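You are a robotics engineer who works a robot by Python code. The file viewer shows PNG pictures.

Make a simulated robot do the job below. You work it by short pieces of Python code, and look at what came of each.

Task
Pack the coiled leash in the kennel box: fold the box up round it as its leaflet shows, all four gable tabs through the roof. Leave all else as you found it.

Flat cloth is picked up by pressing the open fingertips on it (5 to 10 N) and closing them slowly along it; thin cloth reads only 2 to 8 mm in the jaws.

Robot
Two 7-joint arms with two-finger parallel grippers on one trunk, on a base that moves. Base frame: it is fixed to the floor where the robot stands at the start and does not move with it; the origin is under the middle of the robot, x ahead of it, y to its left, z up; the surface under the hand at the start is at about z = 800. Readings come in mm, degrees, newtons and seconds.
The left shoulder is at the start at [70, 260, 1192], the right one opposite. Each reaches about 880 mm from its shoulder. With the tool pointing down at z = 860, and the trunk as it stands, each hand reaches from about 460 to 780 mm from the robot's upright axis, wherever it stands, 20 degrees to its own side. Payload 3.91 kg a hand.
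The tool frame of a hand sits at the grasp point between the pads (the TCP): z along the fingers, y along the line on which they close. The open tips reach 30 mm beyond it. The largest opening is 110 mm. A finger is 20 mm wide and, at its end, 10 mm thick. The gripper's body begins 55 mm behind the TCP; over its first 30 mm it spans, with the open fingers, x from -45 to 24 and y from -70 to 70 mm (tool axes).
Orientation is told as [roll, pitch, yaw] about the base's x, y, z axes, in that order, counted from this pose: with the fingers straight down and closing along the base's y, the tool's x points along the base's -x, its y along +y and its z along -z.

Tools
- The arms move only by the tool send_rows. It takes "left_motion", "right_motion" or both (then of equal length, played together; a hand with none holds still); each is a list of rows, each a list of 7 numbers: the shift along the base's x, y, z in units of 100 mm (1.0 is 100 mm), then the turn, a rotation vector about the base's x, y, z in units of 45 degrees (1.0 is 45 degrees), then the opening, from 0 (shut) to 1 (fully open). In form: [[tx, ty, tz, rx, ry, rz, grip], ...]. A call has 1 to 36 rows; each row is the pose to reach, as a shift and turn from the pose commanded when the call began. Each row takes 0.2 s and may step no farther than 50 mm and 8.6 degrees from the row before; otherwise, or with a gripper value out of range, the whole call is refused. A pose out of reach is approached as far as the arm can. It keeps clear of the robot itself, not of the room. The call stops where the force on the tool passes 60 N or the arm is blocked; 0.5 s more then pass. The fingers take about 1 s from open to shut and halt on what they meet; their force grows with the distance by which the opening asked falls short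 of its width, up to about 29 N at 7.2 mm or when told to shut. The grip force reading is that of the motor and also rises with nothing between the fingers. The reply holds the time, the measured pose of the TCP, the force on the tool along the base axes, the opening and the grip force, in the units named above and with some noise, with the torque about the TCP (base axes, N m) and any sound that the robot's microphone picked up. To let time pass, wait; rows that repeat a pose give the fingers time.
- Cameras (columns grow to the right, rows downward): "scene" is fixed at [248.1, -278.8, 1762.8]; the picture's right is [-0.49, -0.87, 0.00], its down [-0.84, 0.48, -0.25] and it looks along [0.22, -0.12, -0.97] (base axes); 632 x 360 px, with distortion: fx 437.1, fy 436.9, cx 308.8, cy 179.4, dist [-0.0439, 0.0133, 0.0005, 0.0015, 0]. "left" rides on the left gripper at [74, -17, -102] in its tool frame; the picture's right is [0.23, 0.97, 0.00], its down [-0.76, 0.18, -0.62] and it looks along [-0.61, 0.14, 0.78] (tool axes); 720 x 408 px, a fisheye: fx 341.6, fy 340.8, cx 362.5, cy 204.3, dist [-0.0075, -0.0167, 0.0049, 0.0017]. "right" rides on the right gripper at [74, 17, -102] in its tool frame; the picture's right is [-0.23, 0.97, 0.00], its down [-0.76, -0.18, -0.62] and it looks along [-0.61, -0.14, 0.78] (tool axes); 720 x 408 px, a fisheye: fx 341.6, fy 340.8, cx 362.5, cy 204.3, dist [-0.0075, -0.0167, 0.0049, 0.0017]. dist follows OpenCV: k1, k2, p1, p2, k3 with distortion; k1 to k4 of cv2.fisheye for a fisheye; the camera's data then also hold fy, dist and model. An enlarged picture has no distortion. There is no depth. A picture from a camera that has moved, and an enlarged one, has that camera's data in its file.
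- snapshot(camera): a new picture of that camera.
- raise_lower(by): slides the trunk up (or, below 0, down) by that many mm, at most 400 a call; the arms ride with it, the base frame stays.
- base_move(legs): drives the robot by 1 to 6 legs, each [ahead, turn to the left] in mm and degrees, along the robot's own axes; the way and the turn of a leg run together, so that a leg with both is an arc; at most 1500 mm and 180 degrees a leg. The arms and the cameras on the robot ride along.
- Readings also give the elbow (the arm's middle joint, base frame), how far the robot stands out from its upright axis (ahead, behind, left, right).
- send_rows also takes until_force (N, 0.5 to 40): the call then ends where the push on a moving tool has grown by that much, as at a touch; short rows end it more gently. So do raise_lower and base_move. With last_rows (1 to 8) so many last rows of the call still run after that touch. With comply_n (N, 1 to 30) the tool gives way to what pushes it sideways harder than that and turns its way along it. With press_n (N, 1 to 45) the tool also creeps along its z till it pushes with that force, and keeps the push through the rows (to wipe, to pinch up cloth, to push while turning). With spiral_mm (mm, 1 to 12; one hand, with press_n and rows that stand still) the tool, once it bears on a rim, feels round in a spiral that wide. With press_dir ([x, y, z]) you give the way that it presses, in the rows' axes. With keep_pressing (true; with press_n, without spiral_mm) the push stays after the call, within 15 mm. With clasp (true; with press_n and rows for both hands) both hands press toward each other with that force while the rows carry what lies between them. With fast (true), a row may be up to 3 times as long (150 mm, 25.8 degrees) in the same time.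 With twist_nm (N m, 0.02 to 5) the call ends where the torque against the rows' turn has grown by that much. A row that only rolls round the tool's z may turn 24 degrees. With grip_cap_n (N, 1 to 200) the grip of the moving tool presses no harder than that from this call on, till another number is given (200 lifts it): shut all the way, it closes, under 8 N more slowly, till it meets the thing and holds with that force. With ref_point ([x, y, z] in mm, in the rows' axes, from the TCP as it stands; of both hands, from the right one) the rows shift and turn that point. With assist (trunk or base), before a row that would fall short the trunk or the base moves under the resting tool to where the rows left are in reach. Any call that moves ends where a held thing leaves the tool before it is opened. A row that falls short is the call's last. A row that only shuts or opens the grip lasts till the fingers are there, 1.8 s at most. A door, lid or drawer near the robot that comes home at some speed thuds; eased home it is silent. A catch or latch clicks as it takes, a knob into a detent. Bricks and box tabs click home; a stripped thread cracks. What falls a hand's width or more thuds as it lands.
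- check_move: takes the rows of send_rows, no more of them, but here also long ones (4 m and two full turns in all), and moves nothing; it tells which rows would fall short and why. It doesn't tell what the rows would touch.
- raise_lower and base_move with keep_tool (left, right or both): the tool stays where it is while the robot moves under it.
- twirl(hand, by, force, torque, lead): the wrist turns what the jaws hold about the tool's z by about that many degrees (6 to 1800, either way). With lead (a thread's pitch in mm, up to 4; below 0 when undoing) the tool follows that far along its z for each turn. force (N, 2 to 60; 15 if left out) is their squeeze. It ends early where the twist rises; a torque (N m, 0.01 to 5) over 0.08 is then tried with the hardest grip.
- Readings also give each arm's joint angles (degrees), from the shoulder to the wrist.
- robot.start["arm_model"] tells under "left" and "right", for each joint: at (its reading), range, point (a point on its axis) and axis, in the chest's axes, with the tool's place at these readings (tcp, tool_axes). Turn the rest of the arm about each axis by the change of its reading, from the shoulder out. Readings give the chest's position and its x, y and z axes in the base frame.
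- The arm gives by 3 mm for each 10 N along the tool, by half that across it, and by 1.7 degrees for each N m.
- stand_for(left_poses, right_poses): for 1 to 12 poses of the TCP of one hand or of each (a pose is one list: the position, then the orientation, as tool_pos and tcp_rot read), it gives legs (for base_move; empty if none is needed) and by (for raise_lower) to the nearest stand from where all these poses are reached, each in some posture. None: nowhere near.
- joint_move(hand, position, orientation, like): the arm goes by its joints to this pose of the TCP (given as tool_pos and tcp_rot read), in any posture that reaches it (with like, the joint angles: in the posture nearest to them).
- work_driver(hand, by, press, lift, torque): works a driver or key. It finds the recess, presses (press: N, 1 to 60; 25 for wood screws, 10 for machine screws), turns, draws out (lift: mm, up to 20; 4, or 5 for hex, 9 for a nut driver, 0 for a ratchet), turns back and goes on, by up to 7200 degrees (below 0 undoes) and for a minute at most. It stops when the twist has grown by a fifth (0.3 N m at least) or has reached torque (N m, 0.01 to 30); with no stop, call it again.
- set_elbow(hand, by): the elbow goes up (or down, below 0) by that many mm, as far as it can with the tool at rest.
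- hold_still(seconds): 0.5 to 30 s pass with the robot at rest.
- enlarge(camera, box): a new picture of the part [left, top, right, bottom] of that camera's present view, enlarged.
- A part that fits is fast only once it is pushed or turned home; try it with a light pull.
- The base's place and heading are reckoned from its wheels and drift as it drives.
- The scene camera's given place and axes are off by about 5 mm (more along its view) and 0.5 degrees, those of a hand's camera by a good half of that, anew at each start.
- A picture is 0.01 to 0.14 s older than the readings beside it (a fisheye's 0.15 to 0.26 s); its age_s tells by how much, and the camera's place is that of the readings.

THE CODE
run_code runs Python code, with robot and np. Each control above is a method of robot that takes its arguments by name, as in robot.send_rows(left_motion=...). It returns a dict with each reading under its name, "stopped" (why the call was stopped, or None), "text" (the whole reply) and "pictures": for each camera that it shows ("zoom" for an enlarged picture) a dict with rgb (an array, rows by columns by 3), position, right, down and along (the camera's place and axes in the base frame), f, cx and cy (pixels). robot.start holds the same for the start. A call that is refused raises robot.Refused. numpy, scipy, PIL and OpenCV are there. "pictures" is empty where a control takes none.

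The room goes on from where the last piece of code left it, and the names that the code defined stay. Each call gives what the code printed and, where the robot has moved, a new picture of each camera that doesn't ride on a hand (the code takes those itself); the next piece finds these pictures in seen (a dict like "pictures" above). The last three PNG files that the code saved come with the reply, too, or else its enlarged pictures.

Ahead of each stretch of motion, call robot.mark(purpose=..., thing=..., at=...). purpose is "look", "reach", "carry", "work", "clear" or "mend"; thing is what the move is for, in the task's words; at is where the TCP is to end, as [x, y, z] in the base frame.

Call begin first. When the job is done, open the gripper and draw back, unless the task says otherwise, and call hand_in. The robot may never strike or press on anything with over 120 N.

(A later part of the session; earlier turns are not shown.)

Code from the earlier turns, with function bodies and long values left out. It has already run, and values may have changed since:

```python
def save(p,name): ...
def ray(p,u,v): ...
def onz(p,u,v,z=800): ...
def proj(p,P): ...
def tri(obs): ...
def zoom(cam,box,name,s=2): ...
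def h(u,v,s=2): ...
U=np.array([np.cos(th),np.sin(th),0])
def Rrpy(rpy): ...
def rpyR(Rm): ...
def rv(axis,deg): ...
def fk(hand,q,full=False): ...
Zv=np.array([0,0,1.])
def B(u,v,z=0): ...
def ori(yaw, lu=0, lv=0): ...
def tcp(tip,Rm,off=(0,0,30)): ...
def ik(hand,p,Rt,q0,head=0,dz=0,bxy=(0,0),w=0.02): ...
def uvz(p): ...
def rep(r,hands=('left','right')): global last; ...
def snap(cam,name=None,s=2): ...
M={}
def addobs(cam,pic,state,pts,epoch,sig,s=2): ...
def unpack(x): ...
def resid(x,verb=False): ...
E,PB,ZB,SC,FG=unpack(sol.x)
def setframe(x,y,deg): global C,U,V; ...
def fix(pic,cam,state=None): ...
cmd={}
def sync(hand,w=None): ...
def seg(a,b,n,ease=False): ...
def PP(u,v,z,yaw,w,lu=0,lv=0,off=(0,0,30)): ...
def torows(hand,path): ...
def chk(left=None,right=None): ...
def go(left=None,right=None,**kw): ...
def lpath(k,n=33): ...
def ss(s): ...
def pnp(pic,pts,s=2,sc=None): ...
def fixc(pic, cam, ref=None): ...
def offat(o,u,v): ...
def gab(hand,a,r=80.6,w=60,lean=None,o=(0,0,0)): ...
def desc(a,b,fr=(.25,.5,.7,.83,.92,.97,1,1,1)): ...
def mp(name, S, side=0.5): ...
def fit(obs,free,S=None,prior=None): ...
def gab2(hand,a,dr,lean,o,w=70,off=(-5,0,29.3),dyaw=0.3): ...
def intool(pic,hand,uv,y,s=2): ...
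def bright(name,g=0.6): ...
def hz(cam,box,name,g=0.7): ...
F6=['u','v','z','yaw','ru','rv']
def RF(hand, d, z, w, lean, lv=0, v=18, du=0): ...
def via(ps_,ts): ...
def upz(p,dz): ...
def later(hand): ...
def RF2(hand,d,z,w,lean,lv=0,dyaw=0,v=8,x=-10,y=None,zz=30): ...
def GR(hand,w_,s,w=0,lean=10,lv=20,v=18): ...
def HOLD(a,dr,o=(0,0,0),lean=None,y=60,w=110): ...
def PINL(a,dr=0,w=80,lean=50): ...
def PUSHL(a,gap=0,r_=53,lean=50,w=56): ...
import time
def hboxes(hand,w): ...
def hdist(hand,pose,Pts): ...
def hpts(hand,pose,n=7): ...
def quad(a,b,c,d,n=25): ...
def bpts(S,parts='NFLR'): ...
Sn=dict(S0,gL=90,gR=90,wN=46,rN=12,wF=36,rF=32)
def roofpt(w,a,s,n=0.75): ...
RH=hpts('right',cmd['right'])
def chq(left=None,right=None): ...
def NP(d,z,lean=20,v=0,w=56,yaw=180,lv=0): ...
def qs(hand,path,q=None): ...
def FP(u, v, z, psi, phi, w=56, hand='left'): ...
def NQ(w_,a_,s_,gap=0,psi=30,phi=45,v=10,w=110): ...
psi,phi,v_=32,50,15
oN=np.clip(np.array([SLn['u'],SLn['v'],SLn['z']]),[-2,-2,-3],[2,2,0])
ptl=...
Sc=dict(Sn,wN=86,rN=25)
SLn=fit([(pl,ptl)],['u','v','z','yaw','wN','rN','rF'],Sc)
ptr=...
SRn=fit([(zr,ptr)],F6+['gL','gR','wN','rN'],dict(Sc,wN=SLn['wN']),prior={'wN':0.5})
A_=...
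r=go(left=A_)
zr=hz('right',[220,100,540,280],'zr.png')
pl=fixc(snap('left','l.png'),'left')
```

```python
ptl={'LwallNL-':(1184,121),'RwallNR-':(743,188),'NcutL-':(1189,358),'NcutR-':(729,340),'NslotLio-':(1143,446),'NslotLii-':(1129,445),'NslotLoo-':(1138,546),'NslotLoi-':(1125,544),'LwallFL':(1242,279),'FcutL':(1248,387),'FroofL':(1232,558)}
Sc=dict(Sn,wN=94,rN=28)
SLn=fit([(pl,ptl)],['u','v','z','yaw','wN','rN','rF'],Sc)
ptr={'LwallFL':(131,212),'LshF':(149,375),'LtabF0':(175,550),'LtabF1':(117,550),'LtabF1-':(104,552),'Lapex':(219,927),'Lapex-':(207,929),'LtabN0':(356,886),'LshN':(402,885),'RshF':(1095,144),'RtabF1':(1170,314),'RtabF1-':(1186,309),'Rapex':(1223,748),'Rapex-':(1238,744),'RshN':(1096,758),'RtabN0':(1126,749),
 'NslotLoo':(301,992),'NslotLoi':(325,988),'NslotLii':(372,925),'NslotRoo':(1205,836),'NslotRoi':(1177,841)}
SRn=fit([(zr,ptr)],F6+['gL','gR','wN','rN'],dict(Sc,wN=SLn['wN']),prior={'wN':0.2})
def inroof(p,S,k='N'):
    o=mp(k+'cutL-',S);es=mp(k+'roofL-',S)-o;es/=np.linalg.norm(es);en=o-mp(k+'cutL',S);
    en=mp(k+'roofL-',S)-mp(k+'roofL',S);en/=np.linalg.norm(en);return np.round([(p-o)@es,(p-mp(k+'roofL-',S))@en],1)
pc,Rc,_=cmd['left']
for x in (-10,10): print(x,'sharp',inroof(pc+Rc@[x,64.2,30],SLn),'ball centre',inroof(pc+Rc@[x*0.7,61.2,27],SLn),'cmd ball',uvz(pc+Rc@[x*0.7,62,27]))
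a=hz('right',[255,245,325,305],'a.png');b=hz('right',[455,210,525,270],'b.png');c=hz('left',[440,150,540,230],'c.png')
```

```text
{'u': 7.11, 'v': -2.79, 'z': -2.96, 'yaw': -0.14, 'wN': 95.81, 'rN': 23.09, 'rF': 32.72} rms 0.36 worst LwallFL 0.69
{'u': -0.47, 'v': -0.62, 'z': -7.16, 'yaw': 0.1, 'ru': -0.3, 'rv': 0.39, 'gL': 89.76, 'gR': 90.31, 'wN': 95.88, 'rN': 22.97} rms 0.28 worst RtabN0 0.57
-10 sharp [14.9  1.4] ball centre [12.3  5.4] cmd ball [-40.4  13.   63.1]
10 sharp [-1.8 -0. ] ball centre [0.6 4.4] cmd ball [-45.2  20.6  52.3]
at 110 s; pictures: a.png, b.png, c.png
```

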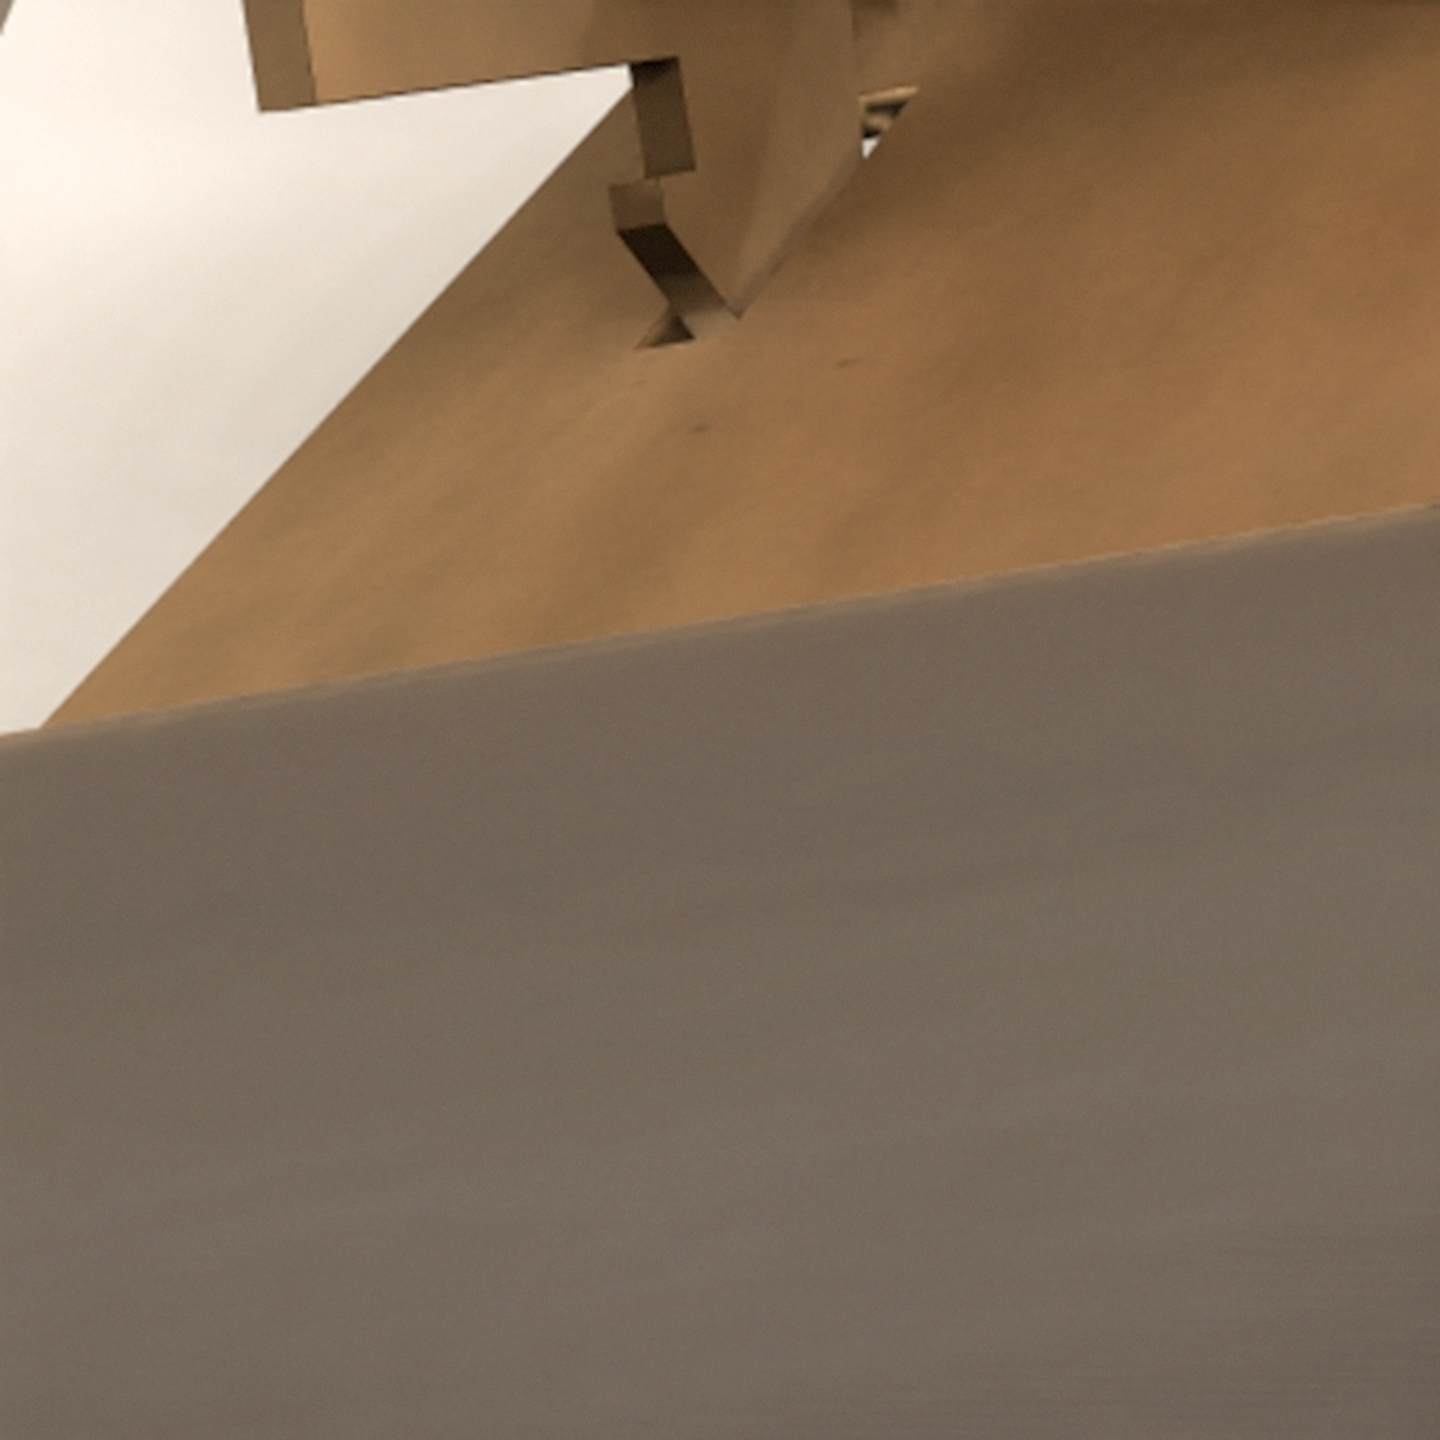

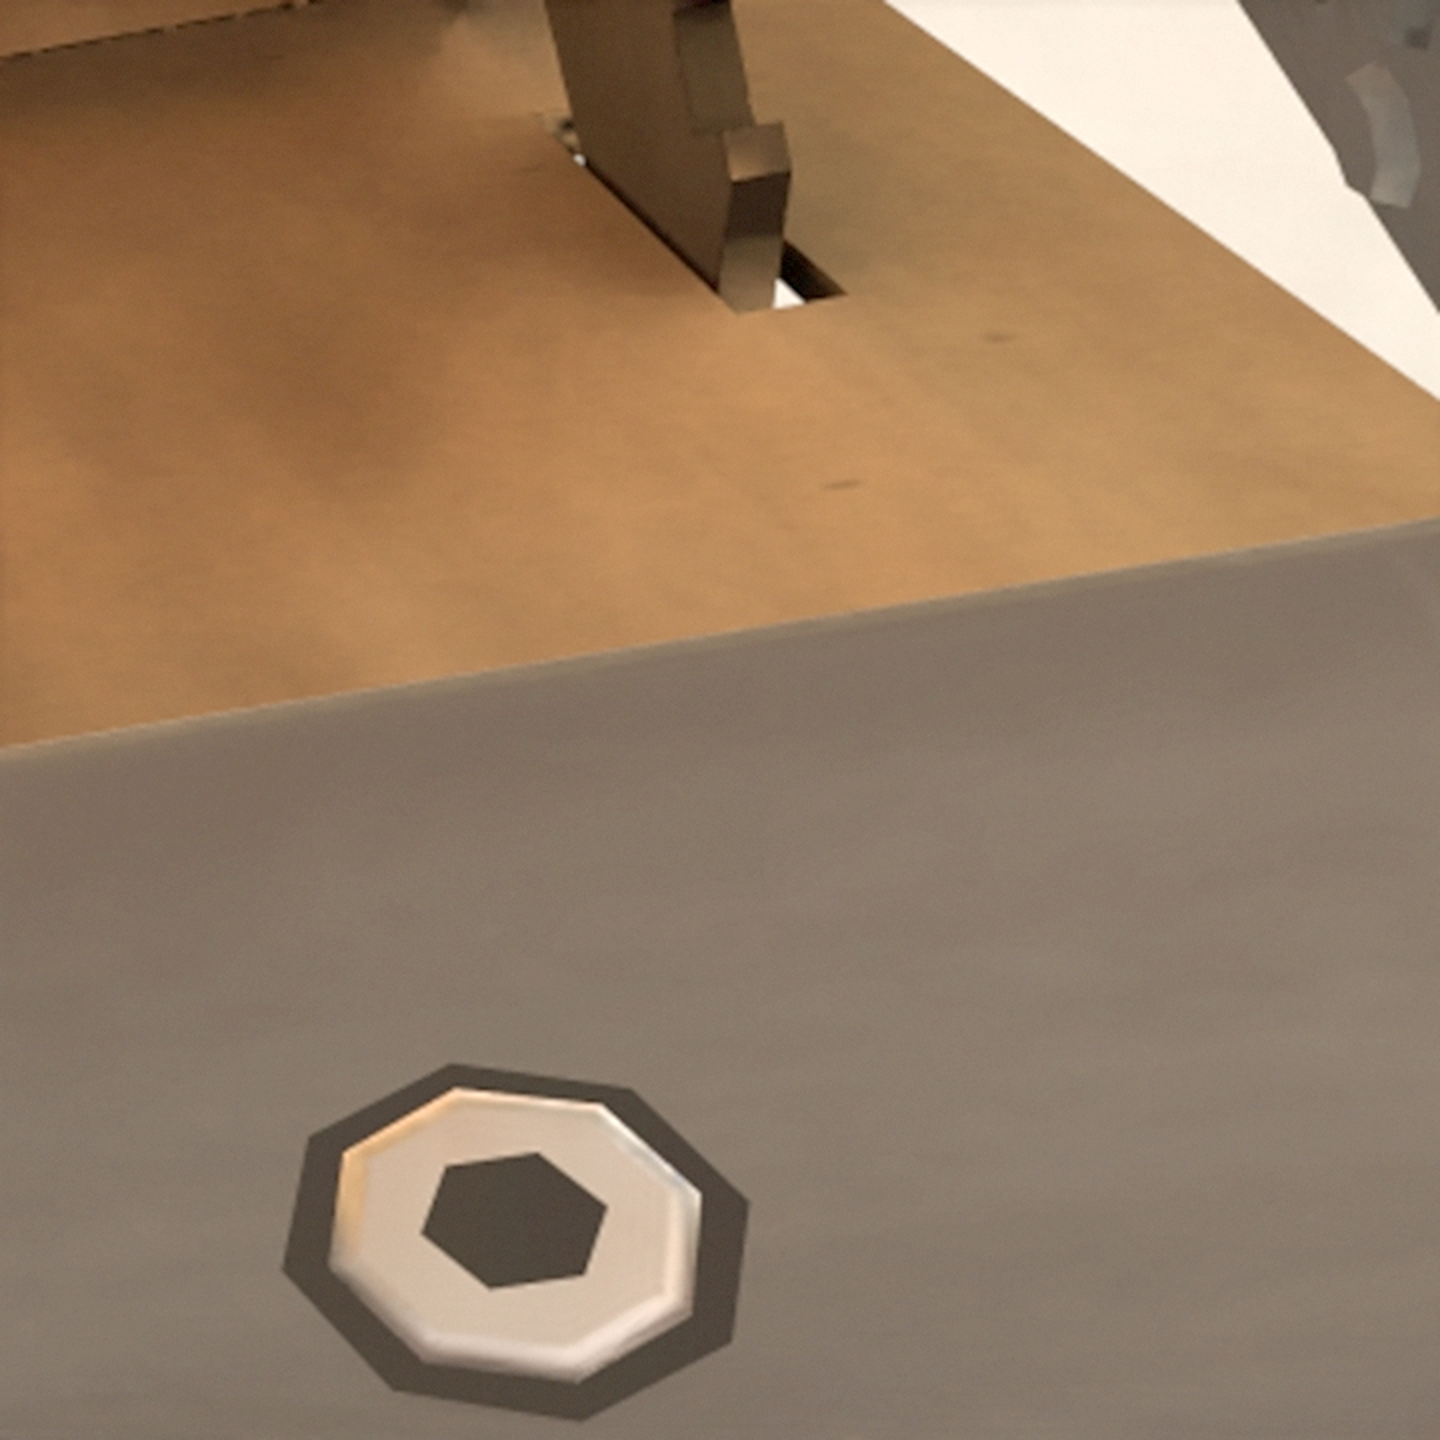

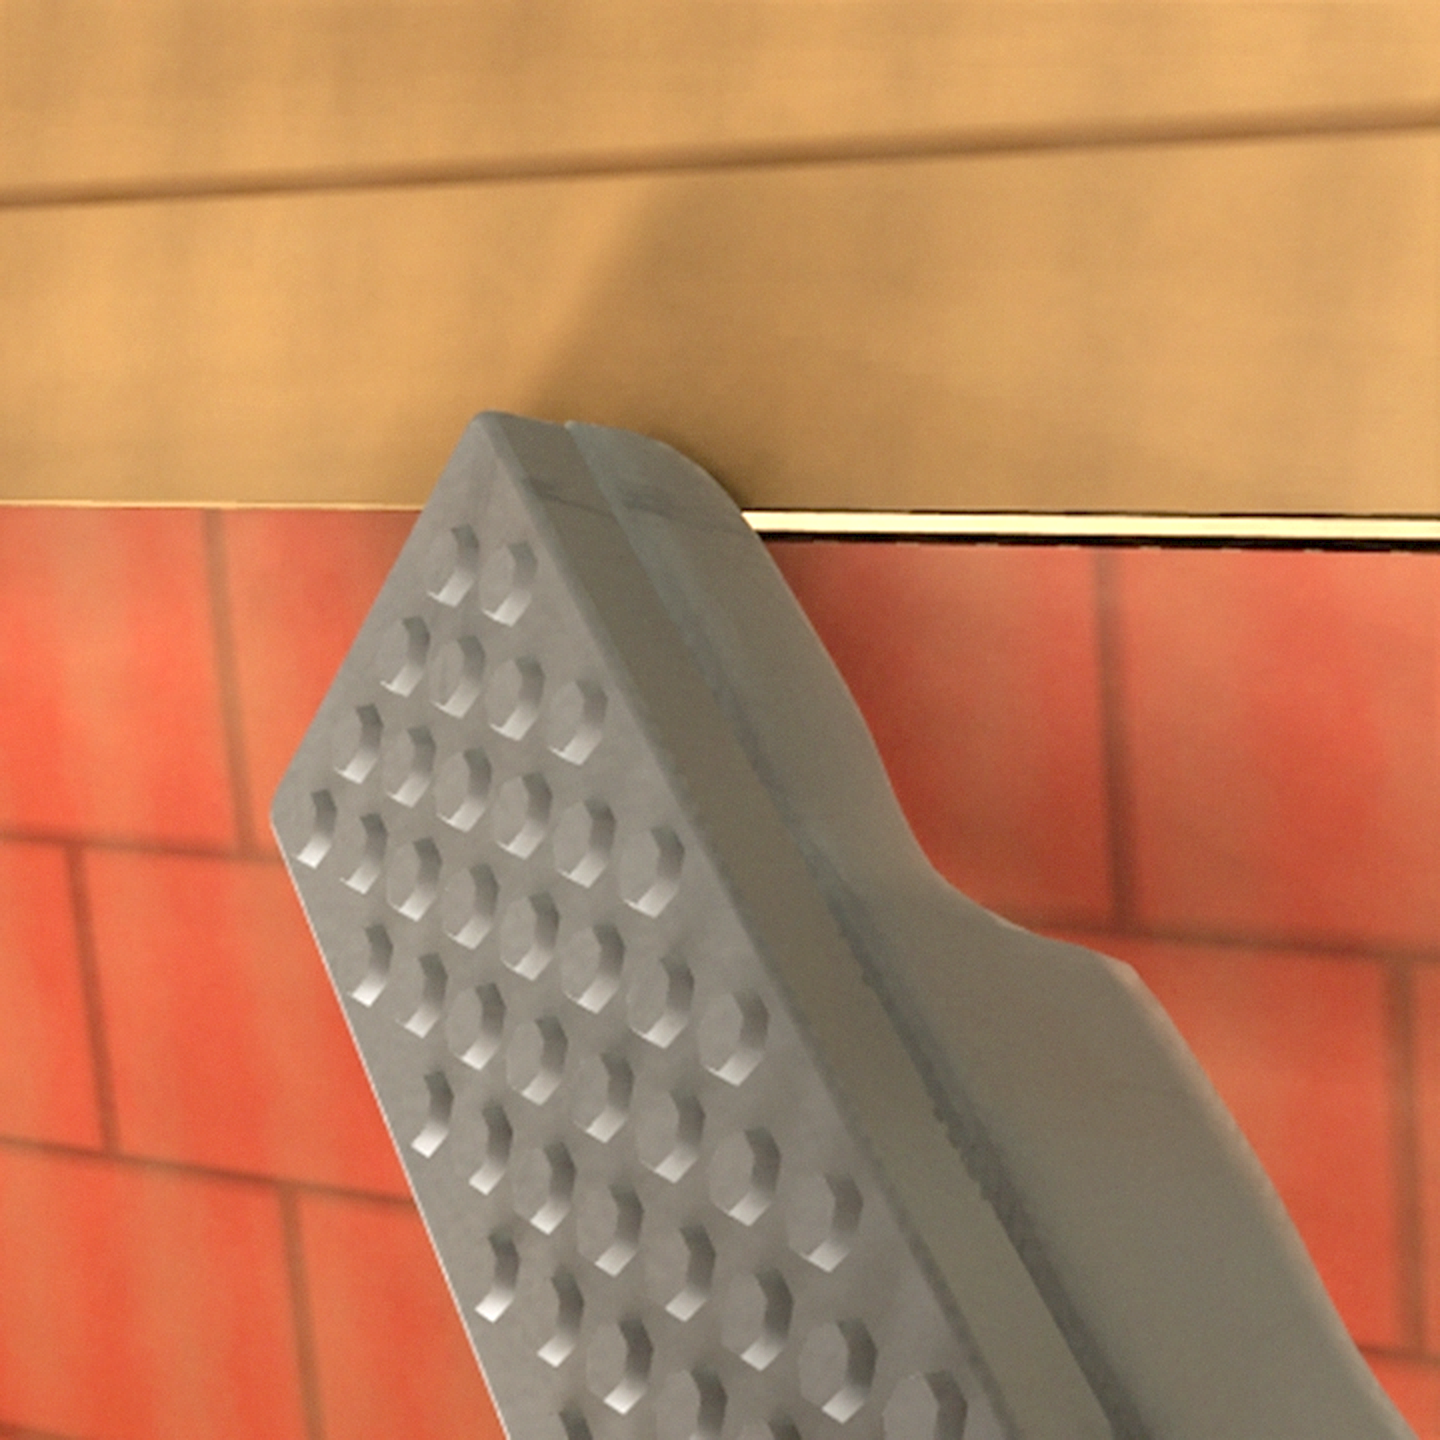

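```python
oN=np.array([3.5,-2.3,-2.6])
def NS(w_,a_,s_,gap=0,v=20,psi=32,phi=50,w=110):
    d,z=roofpt(w_,a_,s_,0.75+gap);Rm=rv(Zv,psi)@ori(270,0,phi)
    return [tcp(B(-d+oN[0],v+oN[1],z+oN[2]),Rm,(10,w/2+10,30)),Rm,w]
pc,Rc,_=cmd['left'];print(uvz(pc+Rc@[10,65,30]))
A_=[NS(*x) for x in [(95,119,0,0,24),(95,121,6,0,23),(95,124,12,0,21),(95,127,17,-0.2,19),(95,130,20,-0.5,18),(95,132,21,-1.0,18)]]
print([np.round(uvz(p[0]+p[1]@[10,65,30]),1) for p in A_],[hdist('left',p,RH) for p in A_])
robot.mark(purpose='work',thing='near roof over the gable tabs',at=list(map(float,A_[-1][0])))
r=go(left=A_);rep(r,('right',))
time.sleep(0.5)
zr=hz('right',[220,100,540,280],'zr.png')
pl=fixc(snap('left','l.png'),'left');bright('l.png',0.7)
zs=fix(zoom('scene',[185,160,285,235],'zs.png'),'scene');bright('zs.png',0.7)
```

```text
[-42.4  21.9  48.1]
[array([-46.6,  21.7,  50.4]), array([-43.4,  20.7,  55.5]), array([-39.8,  18.7,  60.4]), array([-36.1,  16.7,  63.9]), array([-33.2,  15.7,  65.5]), array([-31.7,  15.7,  65.4])] [('body', 54.3), ('body', 49.2), ('body', 43.9), ('body', 39.3), ('body', 36.1), ('body', 34.6)]
t 111.2 stopped None
left tcp [411.7, -212.0, 891.7] [-1.1, -49.4, -81.6] tip uvz [-86.9 -23.4  72.2] F uvz [-9.   3.4  0.5] T [0.16, 0.17, 0.4] w 109.0 0.0 q [82.8, 10.0, -114.1, 130.2, -26.3, -56.1, 114.7]
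  > left joints allow a turn about the tool's z of: [280.0, -60.0]
  > heard: click, click
  err left [-2.8  2.  -0.7] [0.5 0.8 0.4]
t 111.2 stopped None
right tcp [532.6, -264.7, 921.3] [0.3, -3.3, 154.9] tip uvz [31.2 -1.2 91.4] F uvz [ 6.2 -2.5  9.6] T [-0.11, -0.13, -0.04] w 109.7 0.3 q [106.4, 7.6, -117.7, 98.7, -62.4, 15.7, 4.4]
  > left joints allow a turn about the tool's z of: [280.0, -60.0]
  > heard: click, click
at 111 s; pictures: scene, zr.png, l.png, zs.png
```

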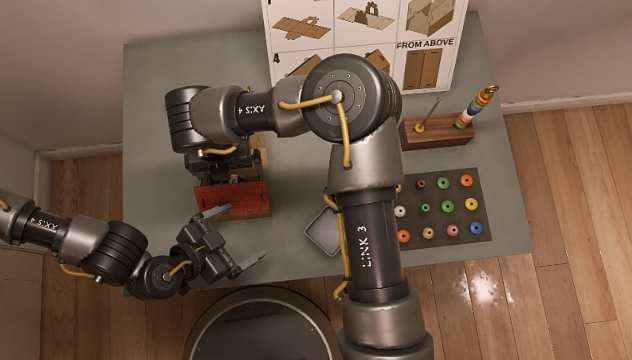

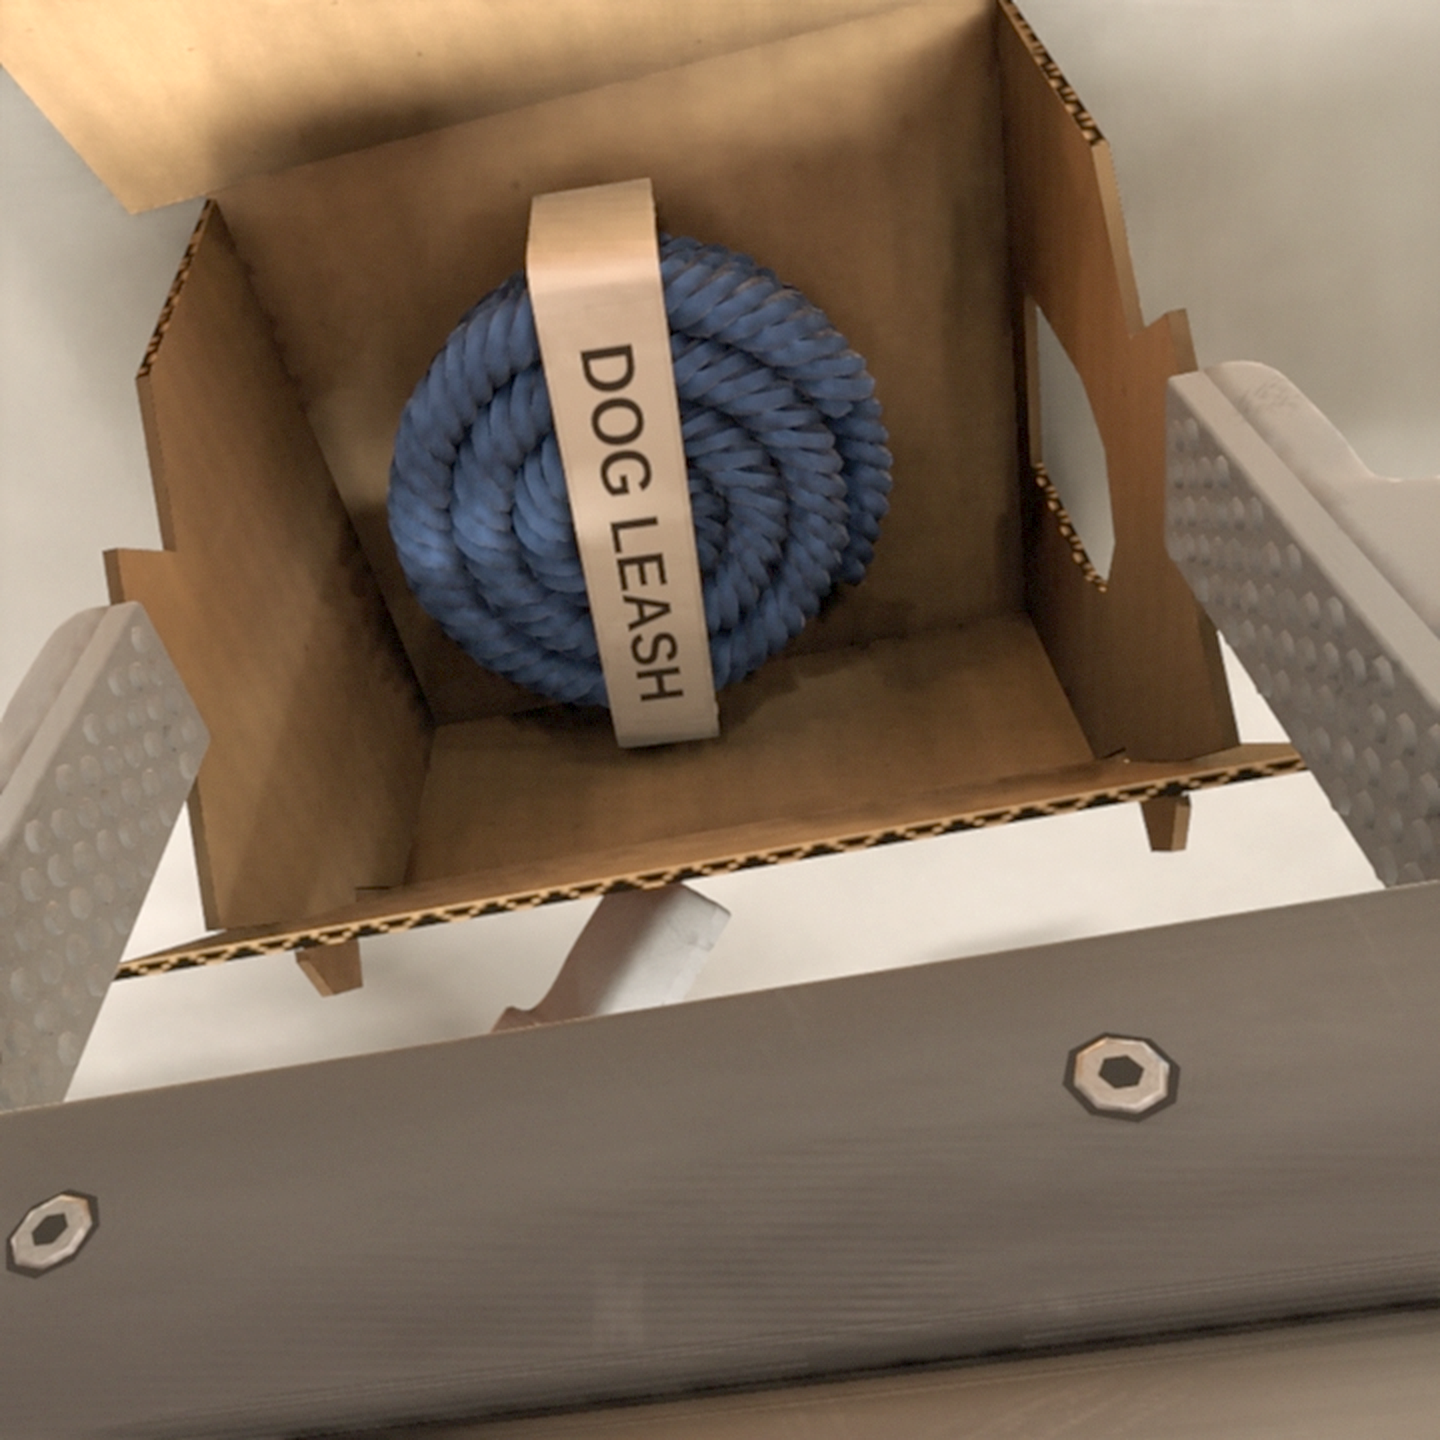

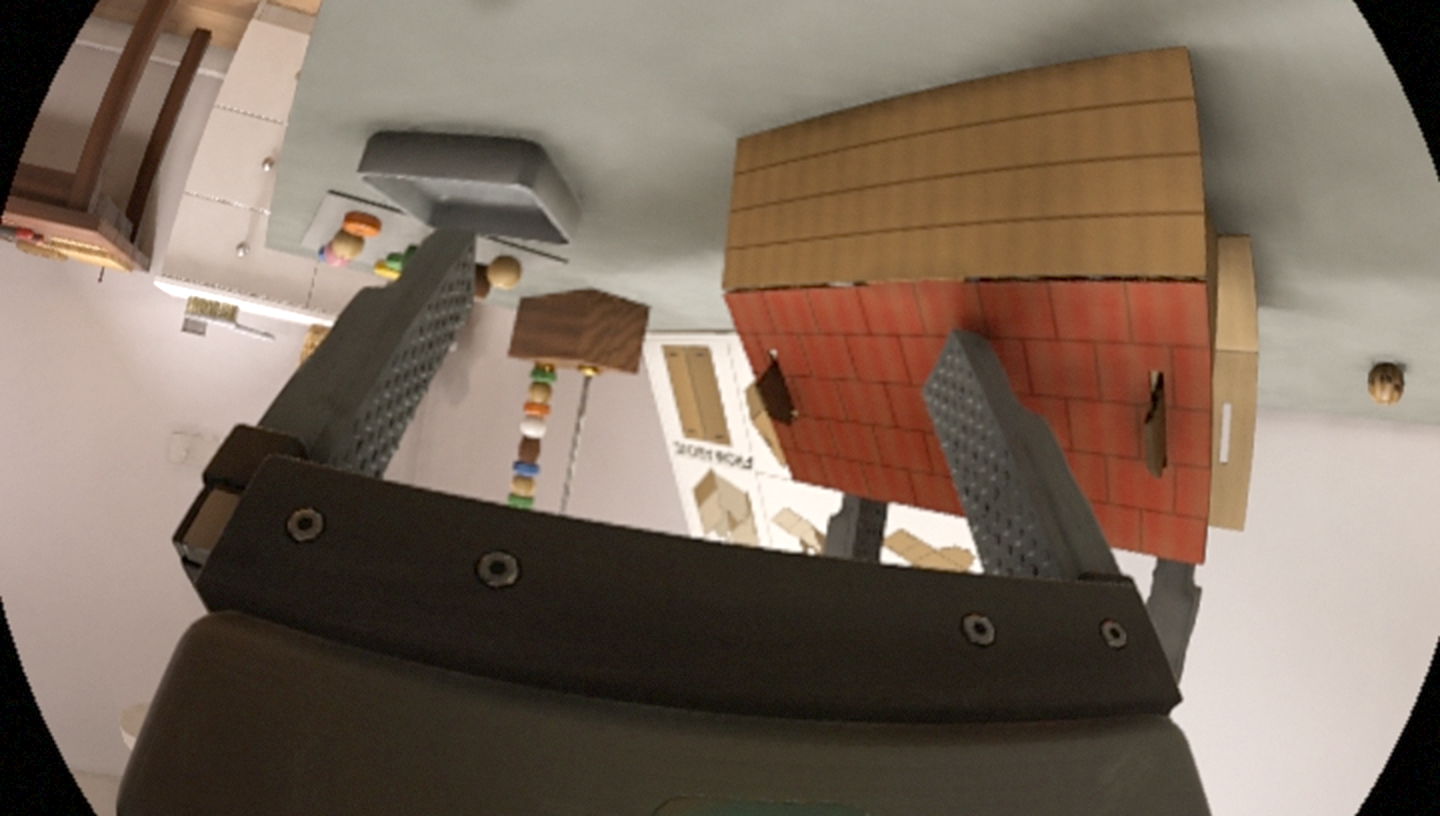

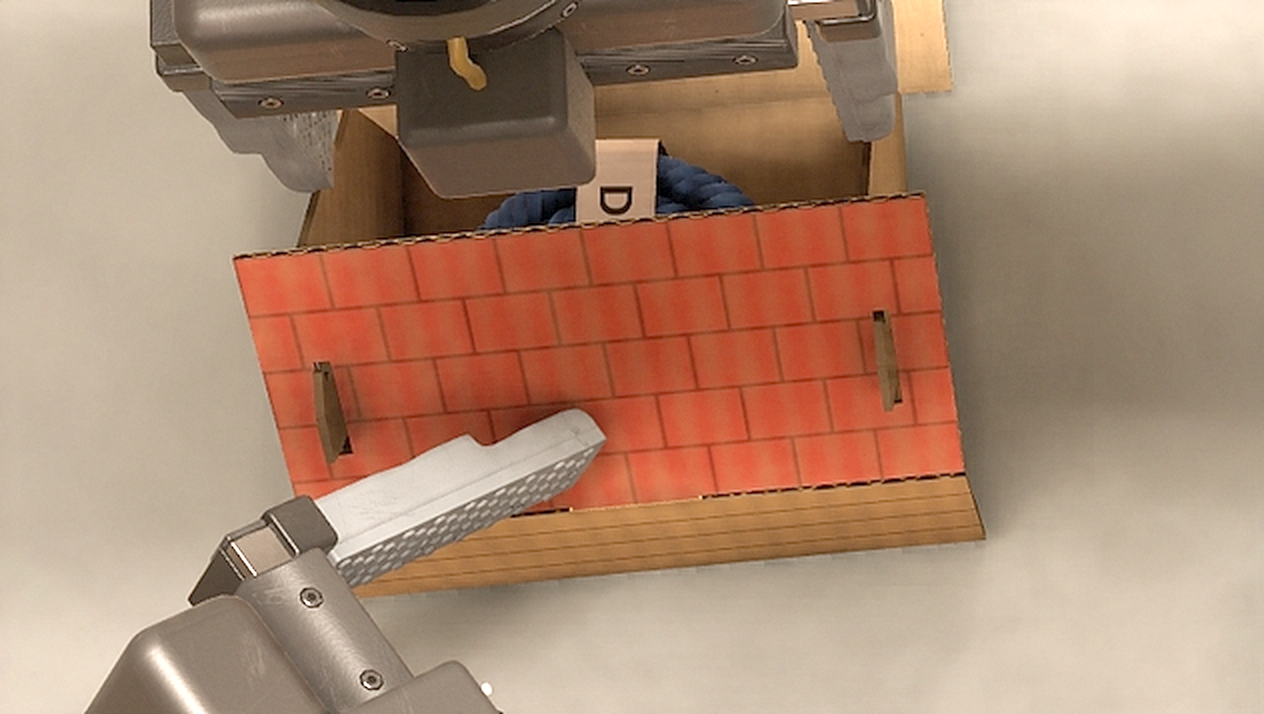

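```python
ptl={'LwallNL-':(1186,47),'RwallNR-':(738,139),'NcutL-':(1205,279),'NcutR-':(723,291),'NslotLio-':(1165,371),'NslotLii-':(1151,370),'NroofL-':(1201,563),'NroofR-':(792,478),'LwallFL':(1250,237),'FcutL':(1258,351),'FroofL':(1244,529)}
SLn=fit([(pl,ptl)],['u','v','z','yaw','wN','rN','rF'],dict(Sn,wN=95,rN=37))
pc,Rc,_=cmd['left'];sa=inroof(pc+Rc@[10,64.5,30],SLn);print(sa)
s_=float(np.clip(sa[0],15,20));oN=np.array([4.3,-2.8,-2.6])
A_=[NS(*x) for x in [(94.5,132.5,s_,-1.3,20),(92.5,134,s_-0.7,-1.5,20.5),(90,136,s_-1.5,-1.7,20.5)]]
robot.mark(purpose='work',thing='near roof under the tab hooks',at=list(map(float,A_[-1][0])))
r=go(left=A_);rep(r,('right',))
time.sleep(0.5)
zr=hz('right',[220,100,540,280],'zr.png')
pl=fixc(snap('left','l.png'),'left');bright('l.png',0.7)
zl=hz('left',[360,160,420,230],'zl.png')
```

```text
{'u': 9.07, 'v': -4.59, 'z': 0.57, 'yaw': -0.44, 'wN': 93.83, 'rN': 37.23, 'rF': 33.88} rms 0.9 worst LwallFL 1.71
[15.7  0.3]
t 112.1 stopped None
left tcp [408.4, -210.4, 889.2] [1.0, -50.4, -83.5] tip uvz [-90.1 -23.5  70.1] F uvz [-0.  -0.7  7.1] T [-0.09, -0.44, -0.02] w 109.8 0.1 q [81.7, 10.3, -114.7, 130.7, -23.9, -58.1, 110.8]
  > left joints allow a turn about the tool's z of: [280.0, -60.0]
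  err left [-0.4 -1.3  2.9] [-0.3 -0.7  0.1]
t 112.1 stopped None
right tcp [532.4, -264.6, 921.3] [0.2, -3.4, 154.9] tip uvz [30.9 -1.1 91.4] F uvz [ 5.1 -0.2 11. ] T [-0.12, -0.07, -0.04] w 109.7 0.2 q [106.4, 7.5, -117.6, 98.7, -62.5, 15.9, 4.4]
  > left joints allow a turn about the tool's z of: [280.0, -60.0]
at 112 s; pictures: scene, zr.png, l.png, zl.png
```

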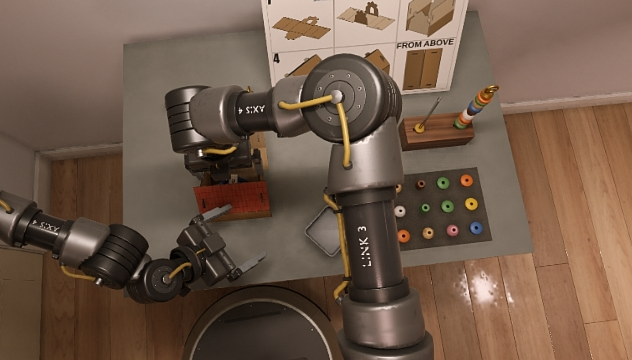

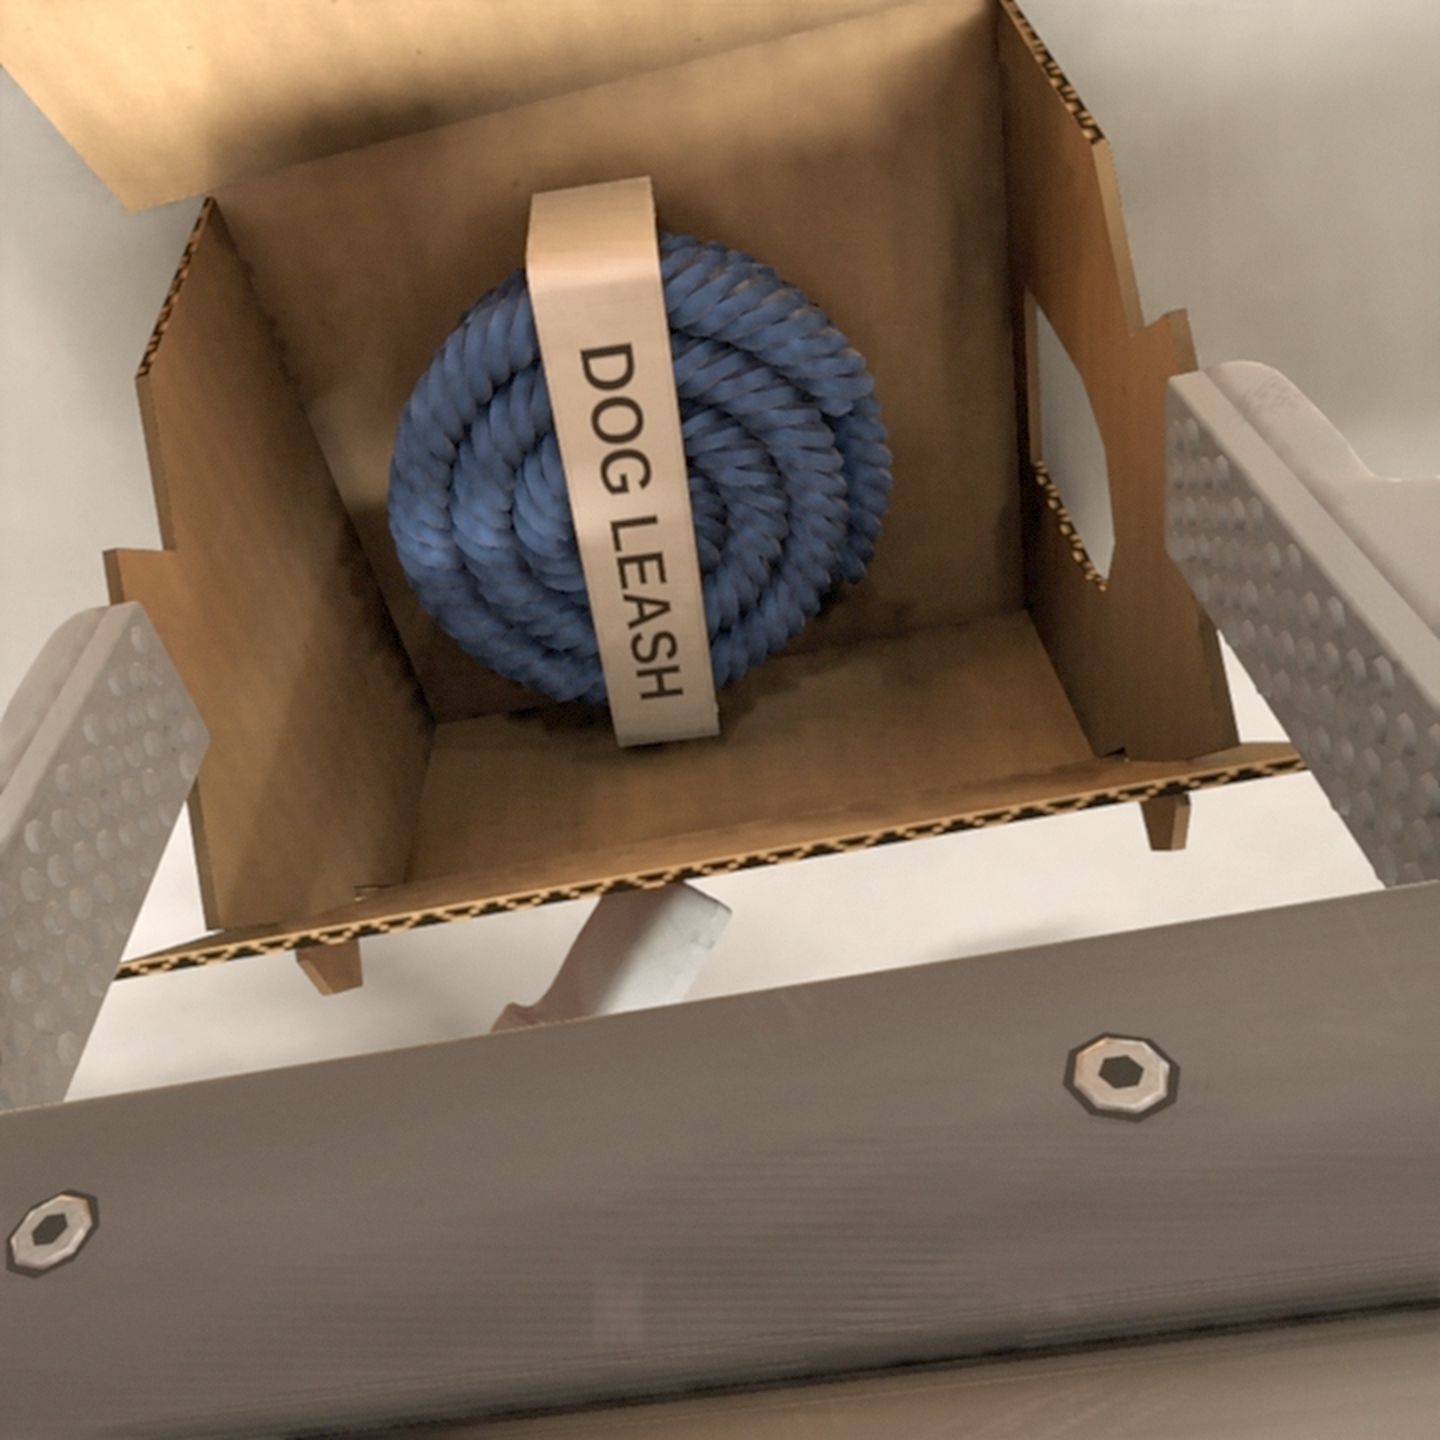

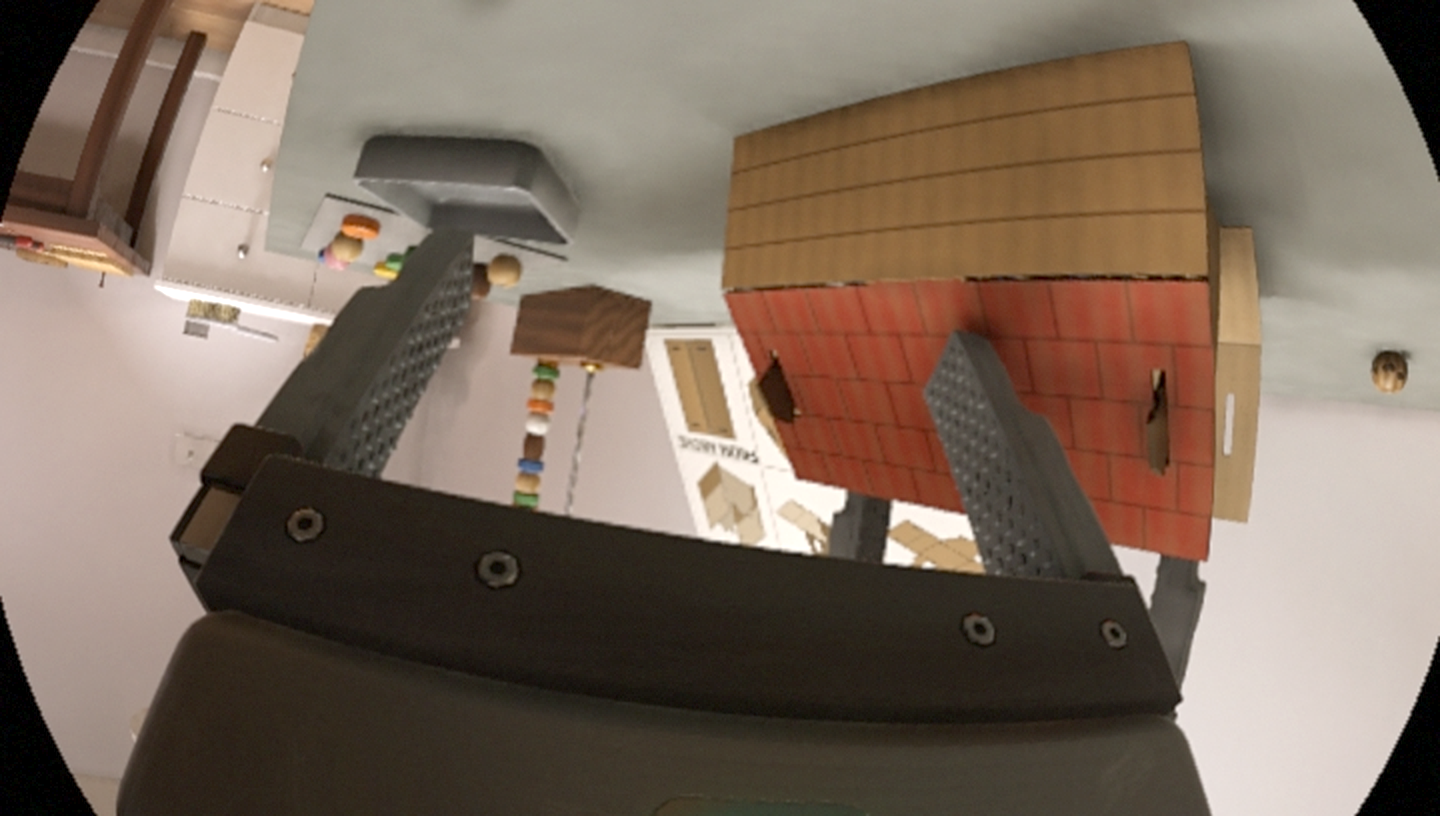

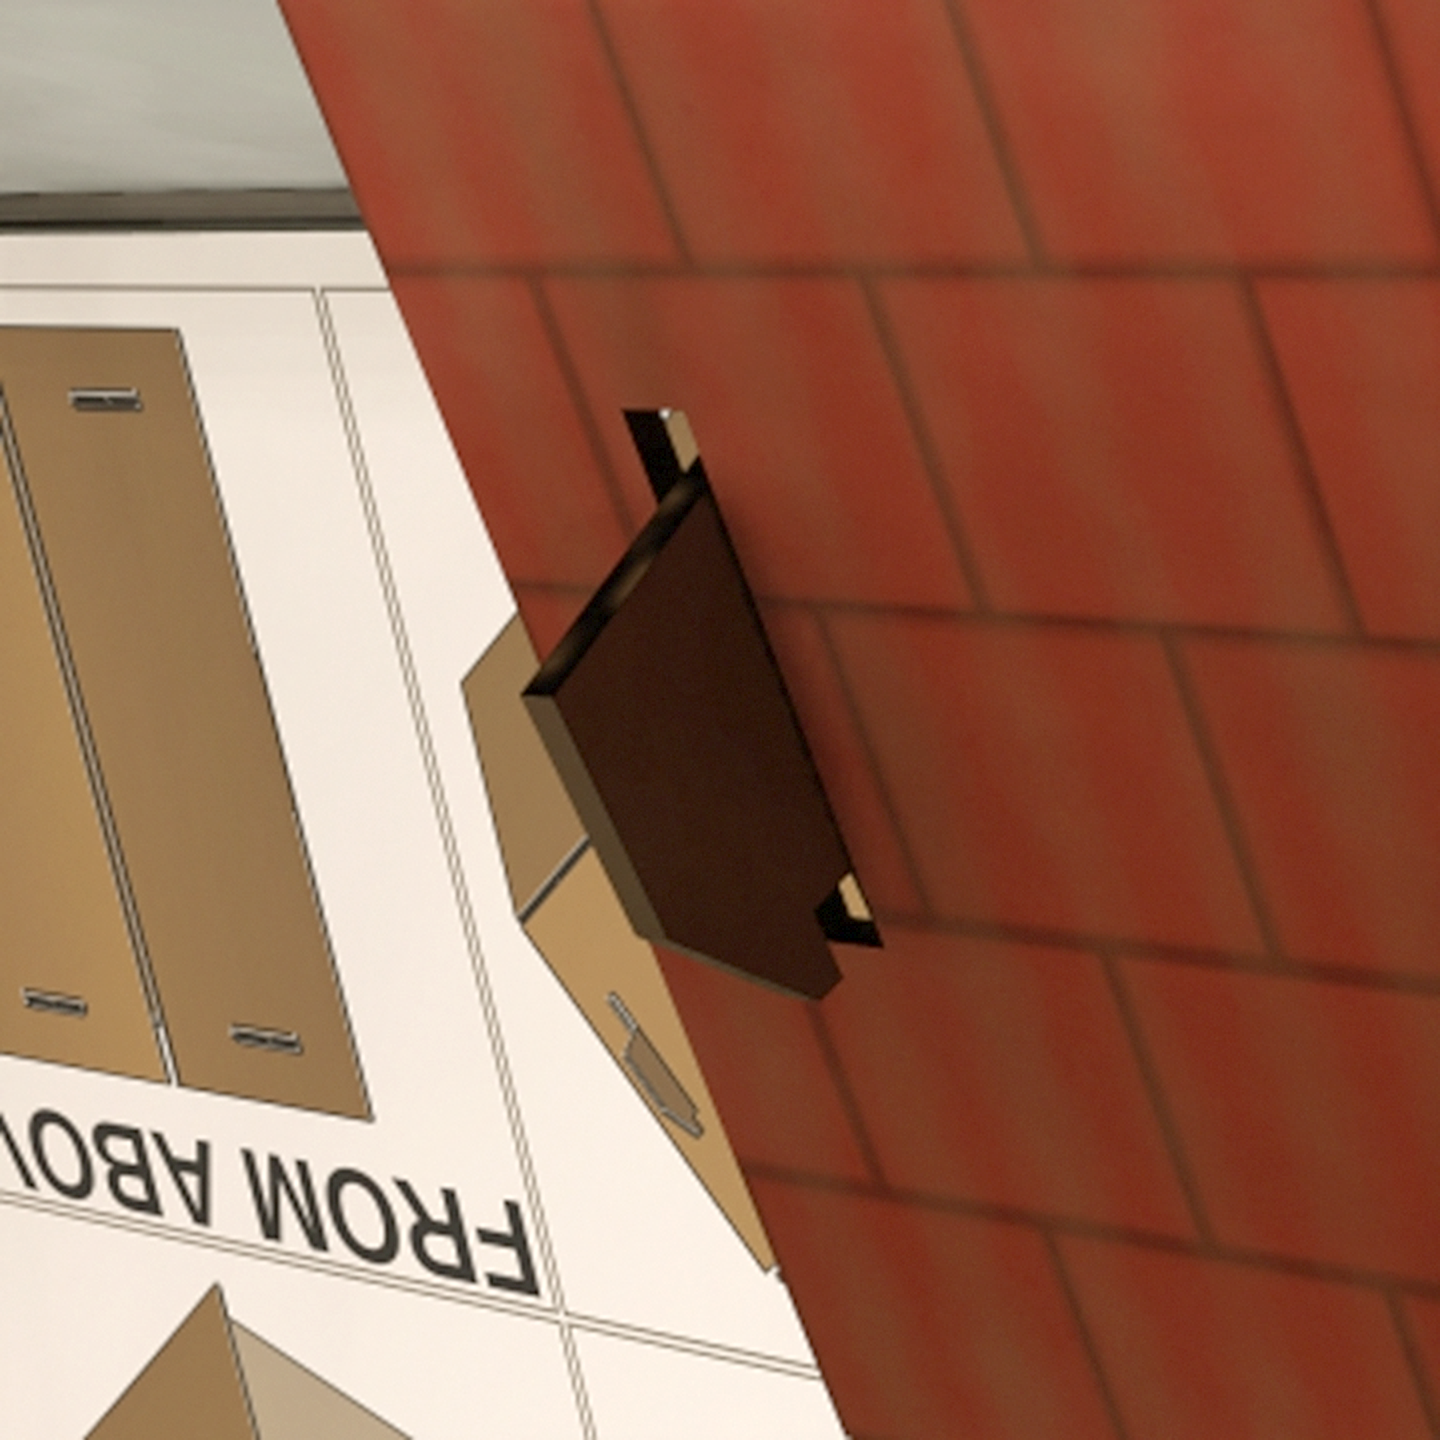

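```python
pc,Rc,w_=cmd['left'];pL=[pc-4.3*U+np.array([0,0,0.1]),Rc,w_]
robot.mark(purpose='work',thing='near roof under the tab hooks',at=list(map(float,pL[0])))
r=go(left=seg(cmd['left'],pL,3));rep(r,('right',))
time.sleep(0.5)
zr=hz('right',[220,100,540,280],'zr.png')
zl2=hz('left',[545,170,615,250],'zl2.png')
zl=hz('left',[360,160,420,230],'zl.png')
```

```text
t 113.1 stopped None
left tcp [404.8, -208.9, 886.2] [-0.2, -50.0, -82.7] tip uvz [-94.3 -23.7  66.9] F uvz [-0.8  0.1 -0.4] T [-0.02, 0.01, 0.02] w 109.9 0.0 q [81.4, 10.1, -114.8, 131.0, -24.2, -58.2, 111.6]
  > left joints allow a turn about the tool's z of: [280.0, -60.0]
  err left [-0.1 -1.6 -0.2] [-0.   0.1  0. ]
t 113.1 stopped None
right tcp [532.2, -264.4, 921.3] [0.2, -3.6, 155.0] tip uvz [30.6 -1.  91.4] F uvz [ 3.4 -1.  10.2] T [-0.09, 0.0, -0.05] w 109.7 0.5 q [106.5, 7.5, -117.6, 98.8, -62.5, 16.0, 4.4]
  > left joints allow a turn about the tool's z of: [280.0, -60.0]
at 113 s; pictures: scene, zr.png, zl2.png, zl.png
```

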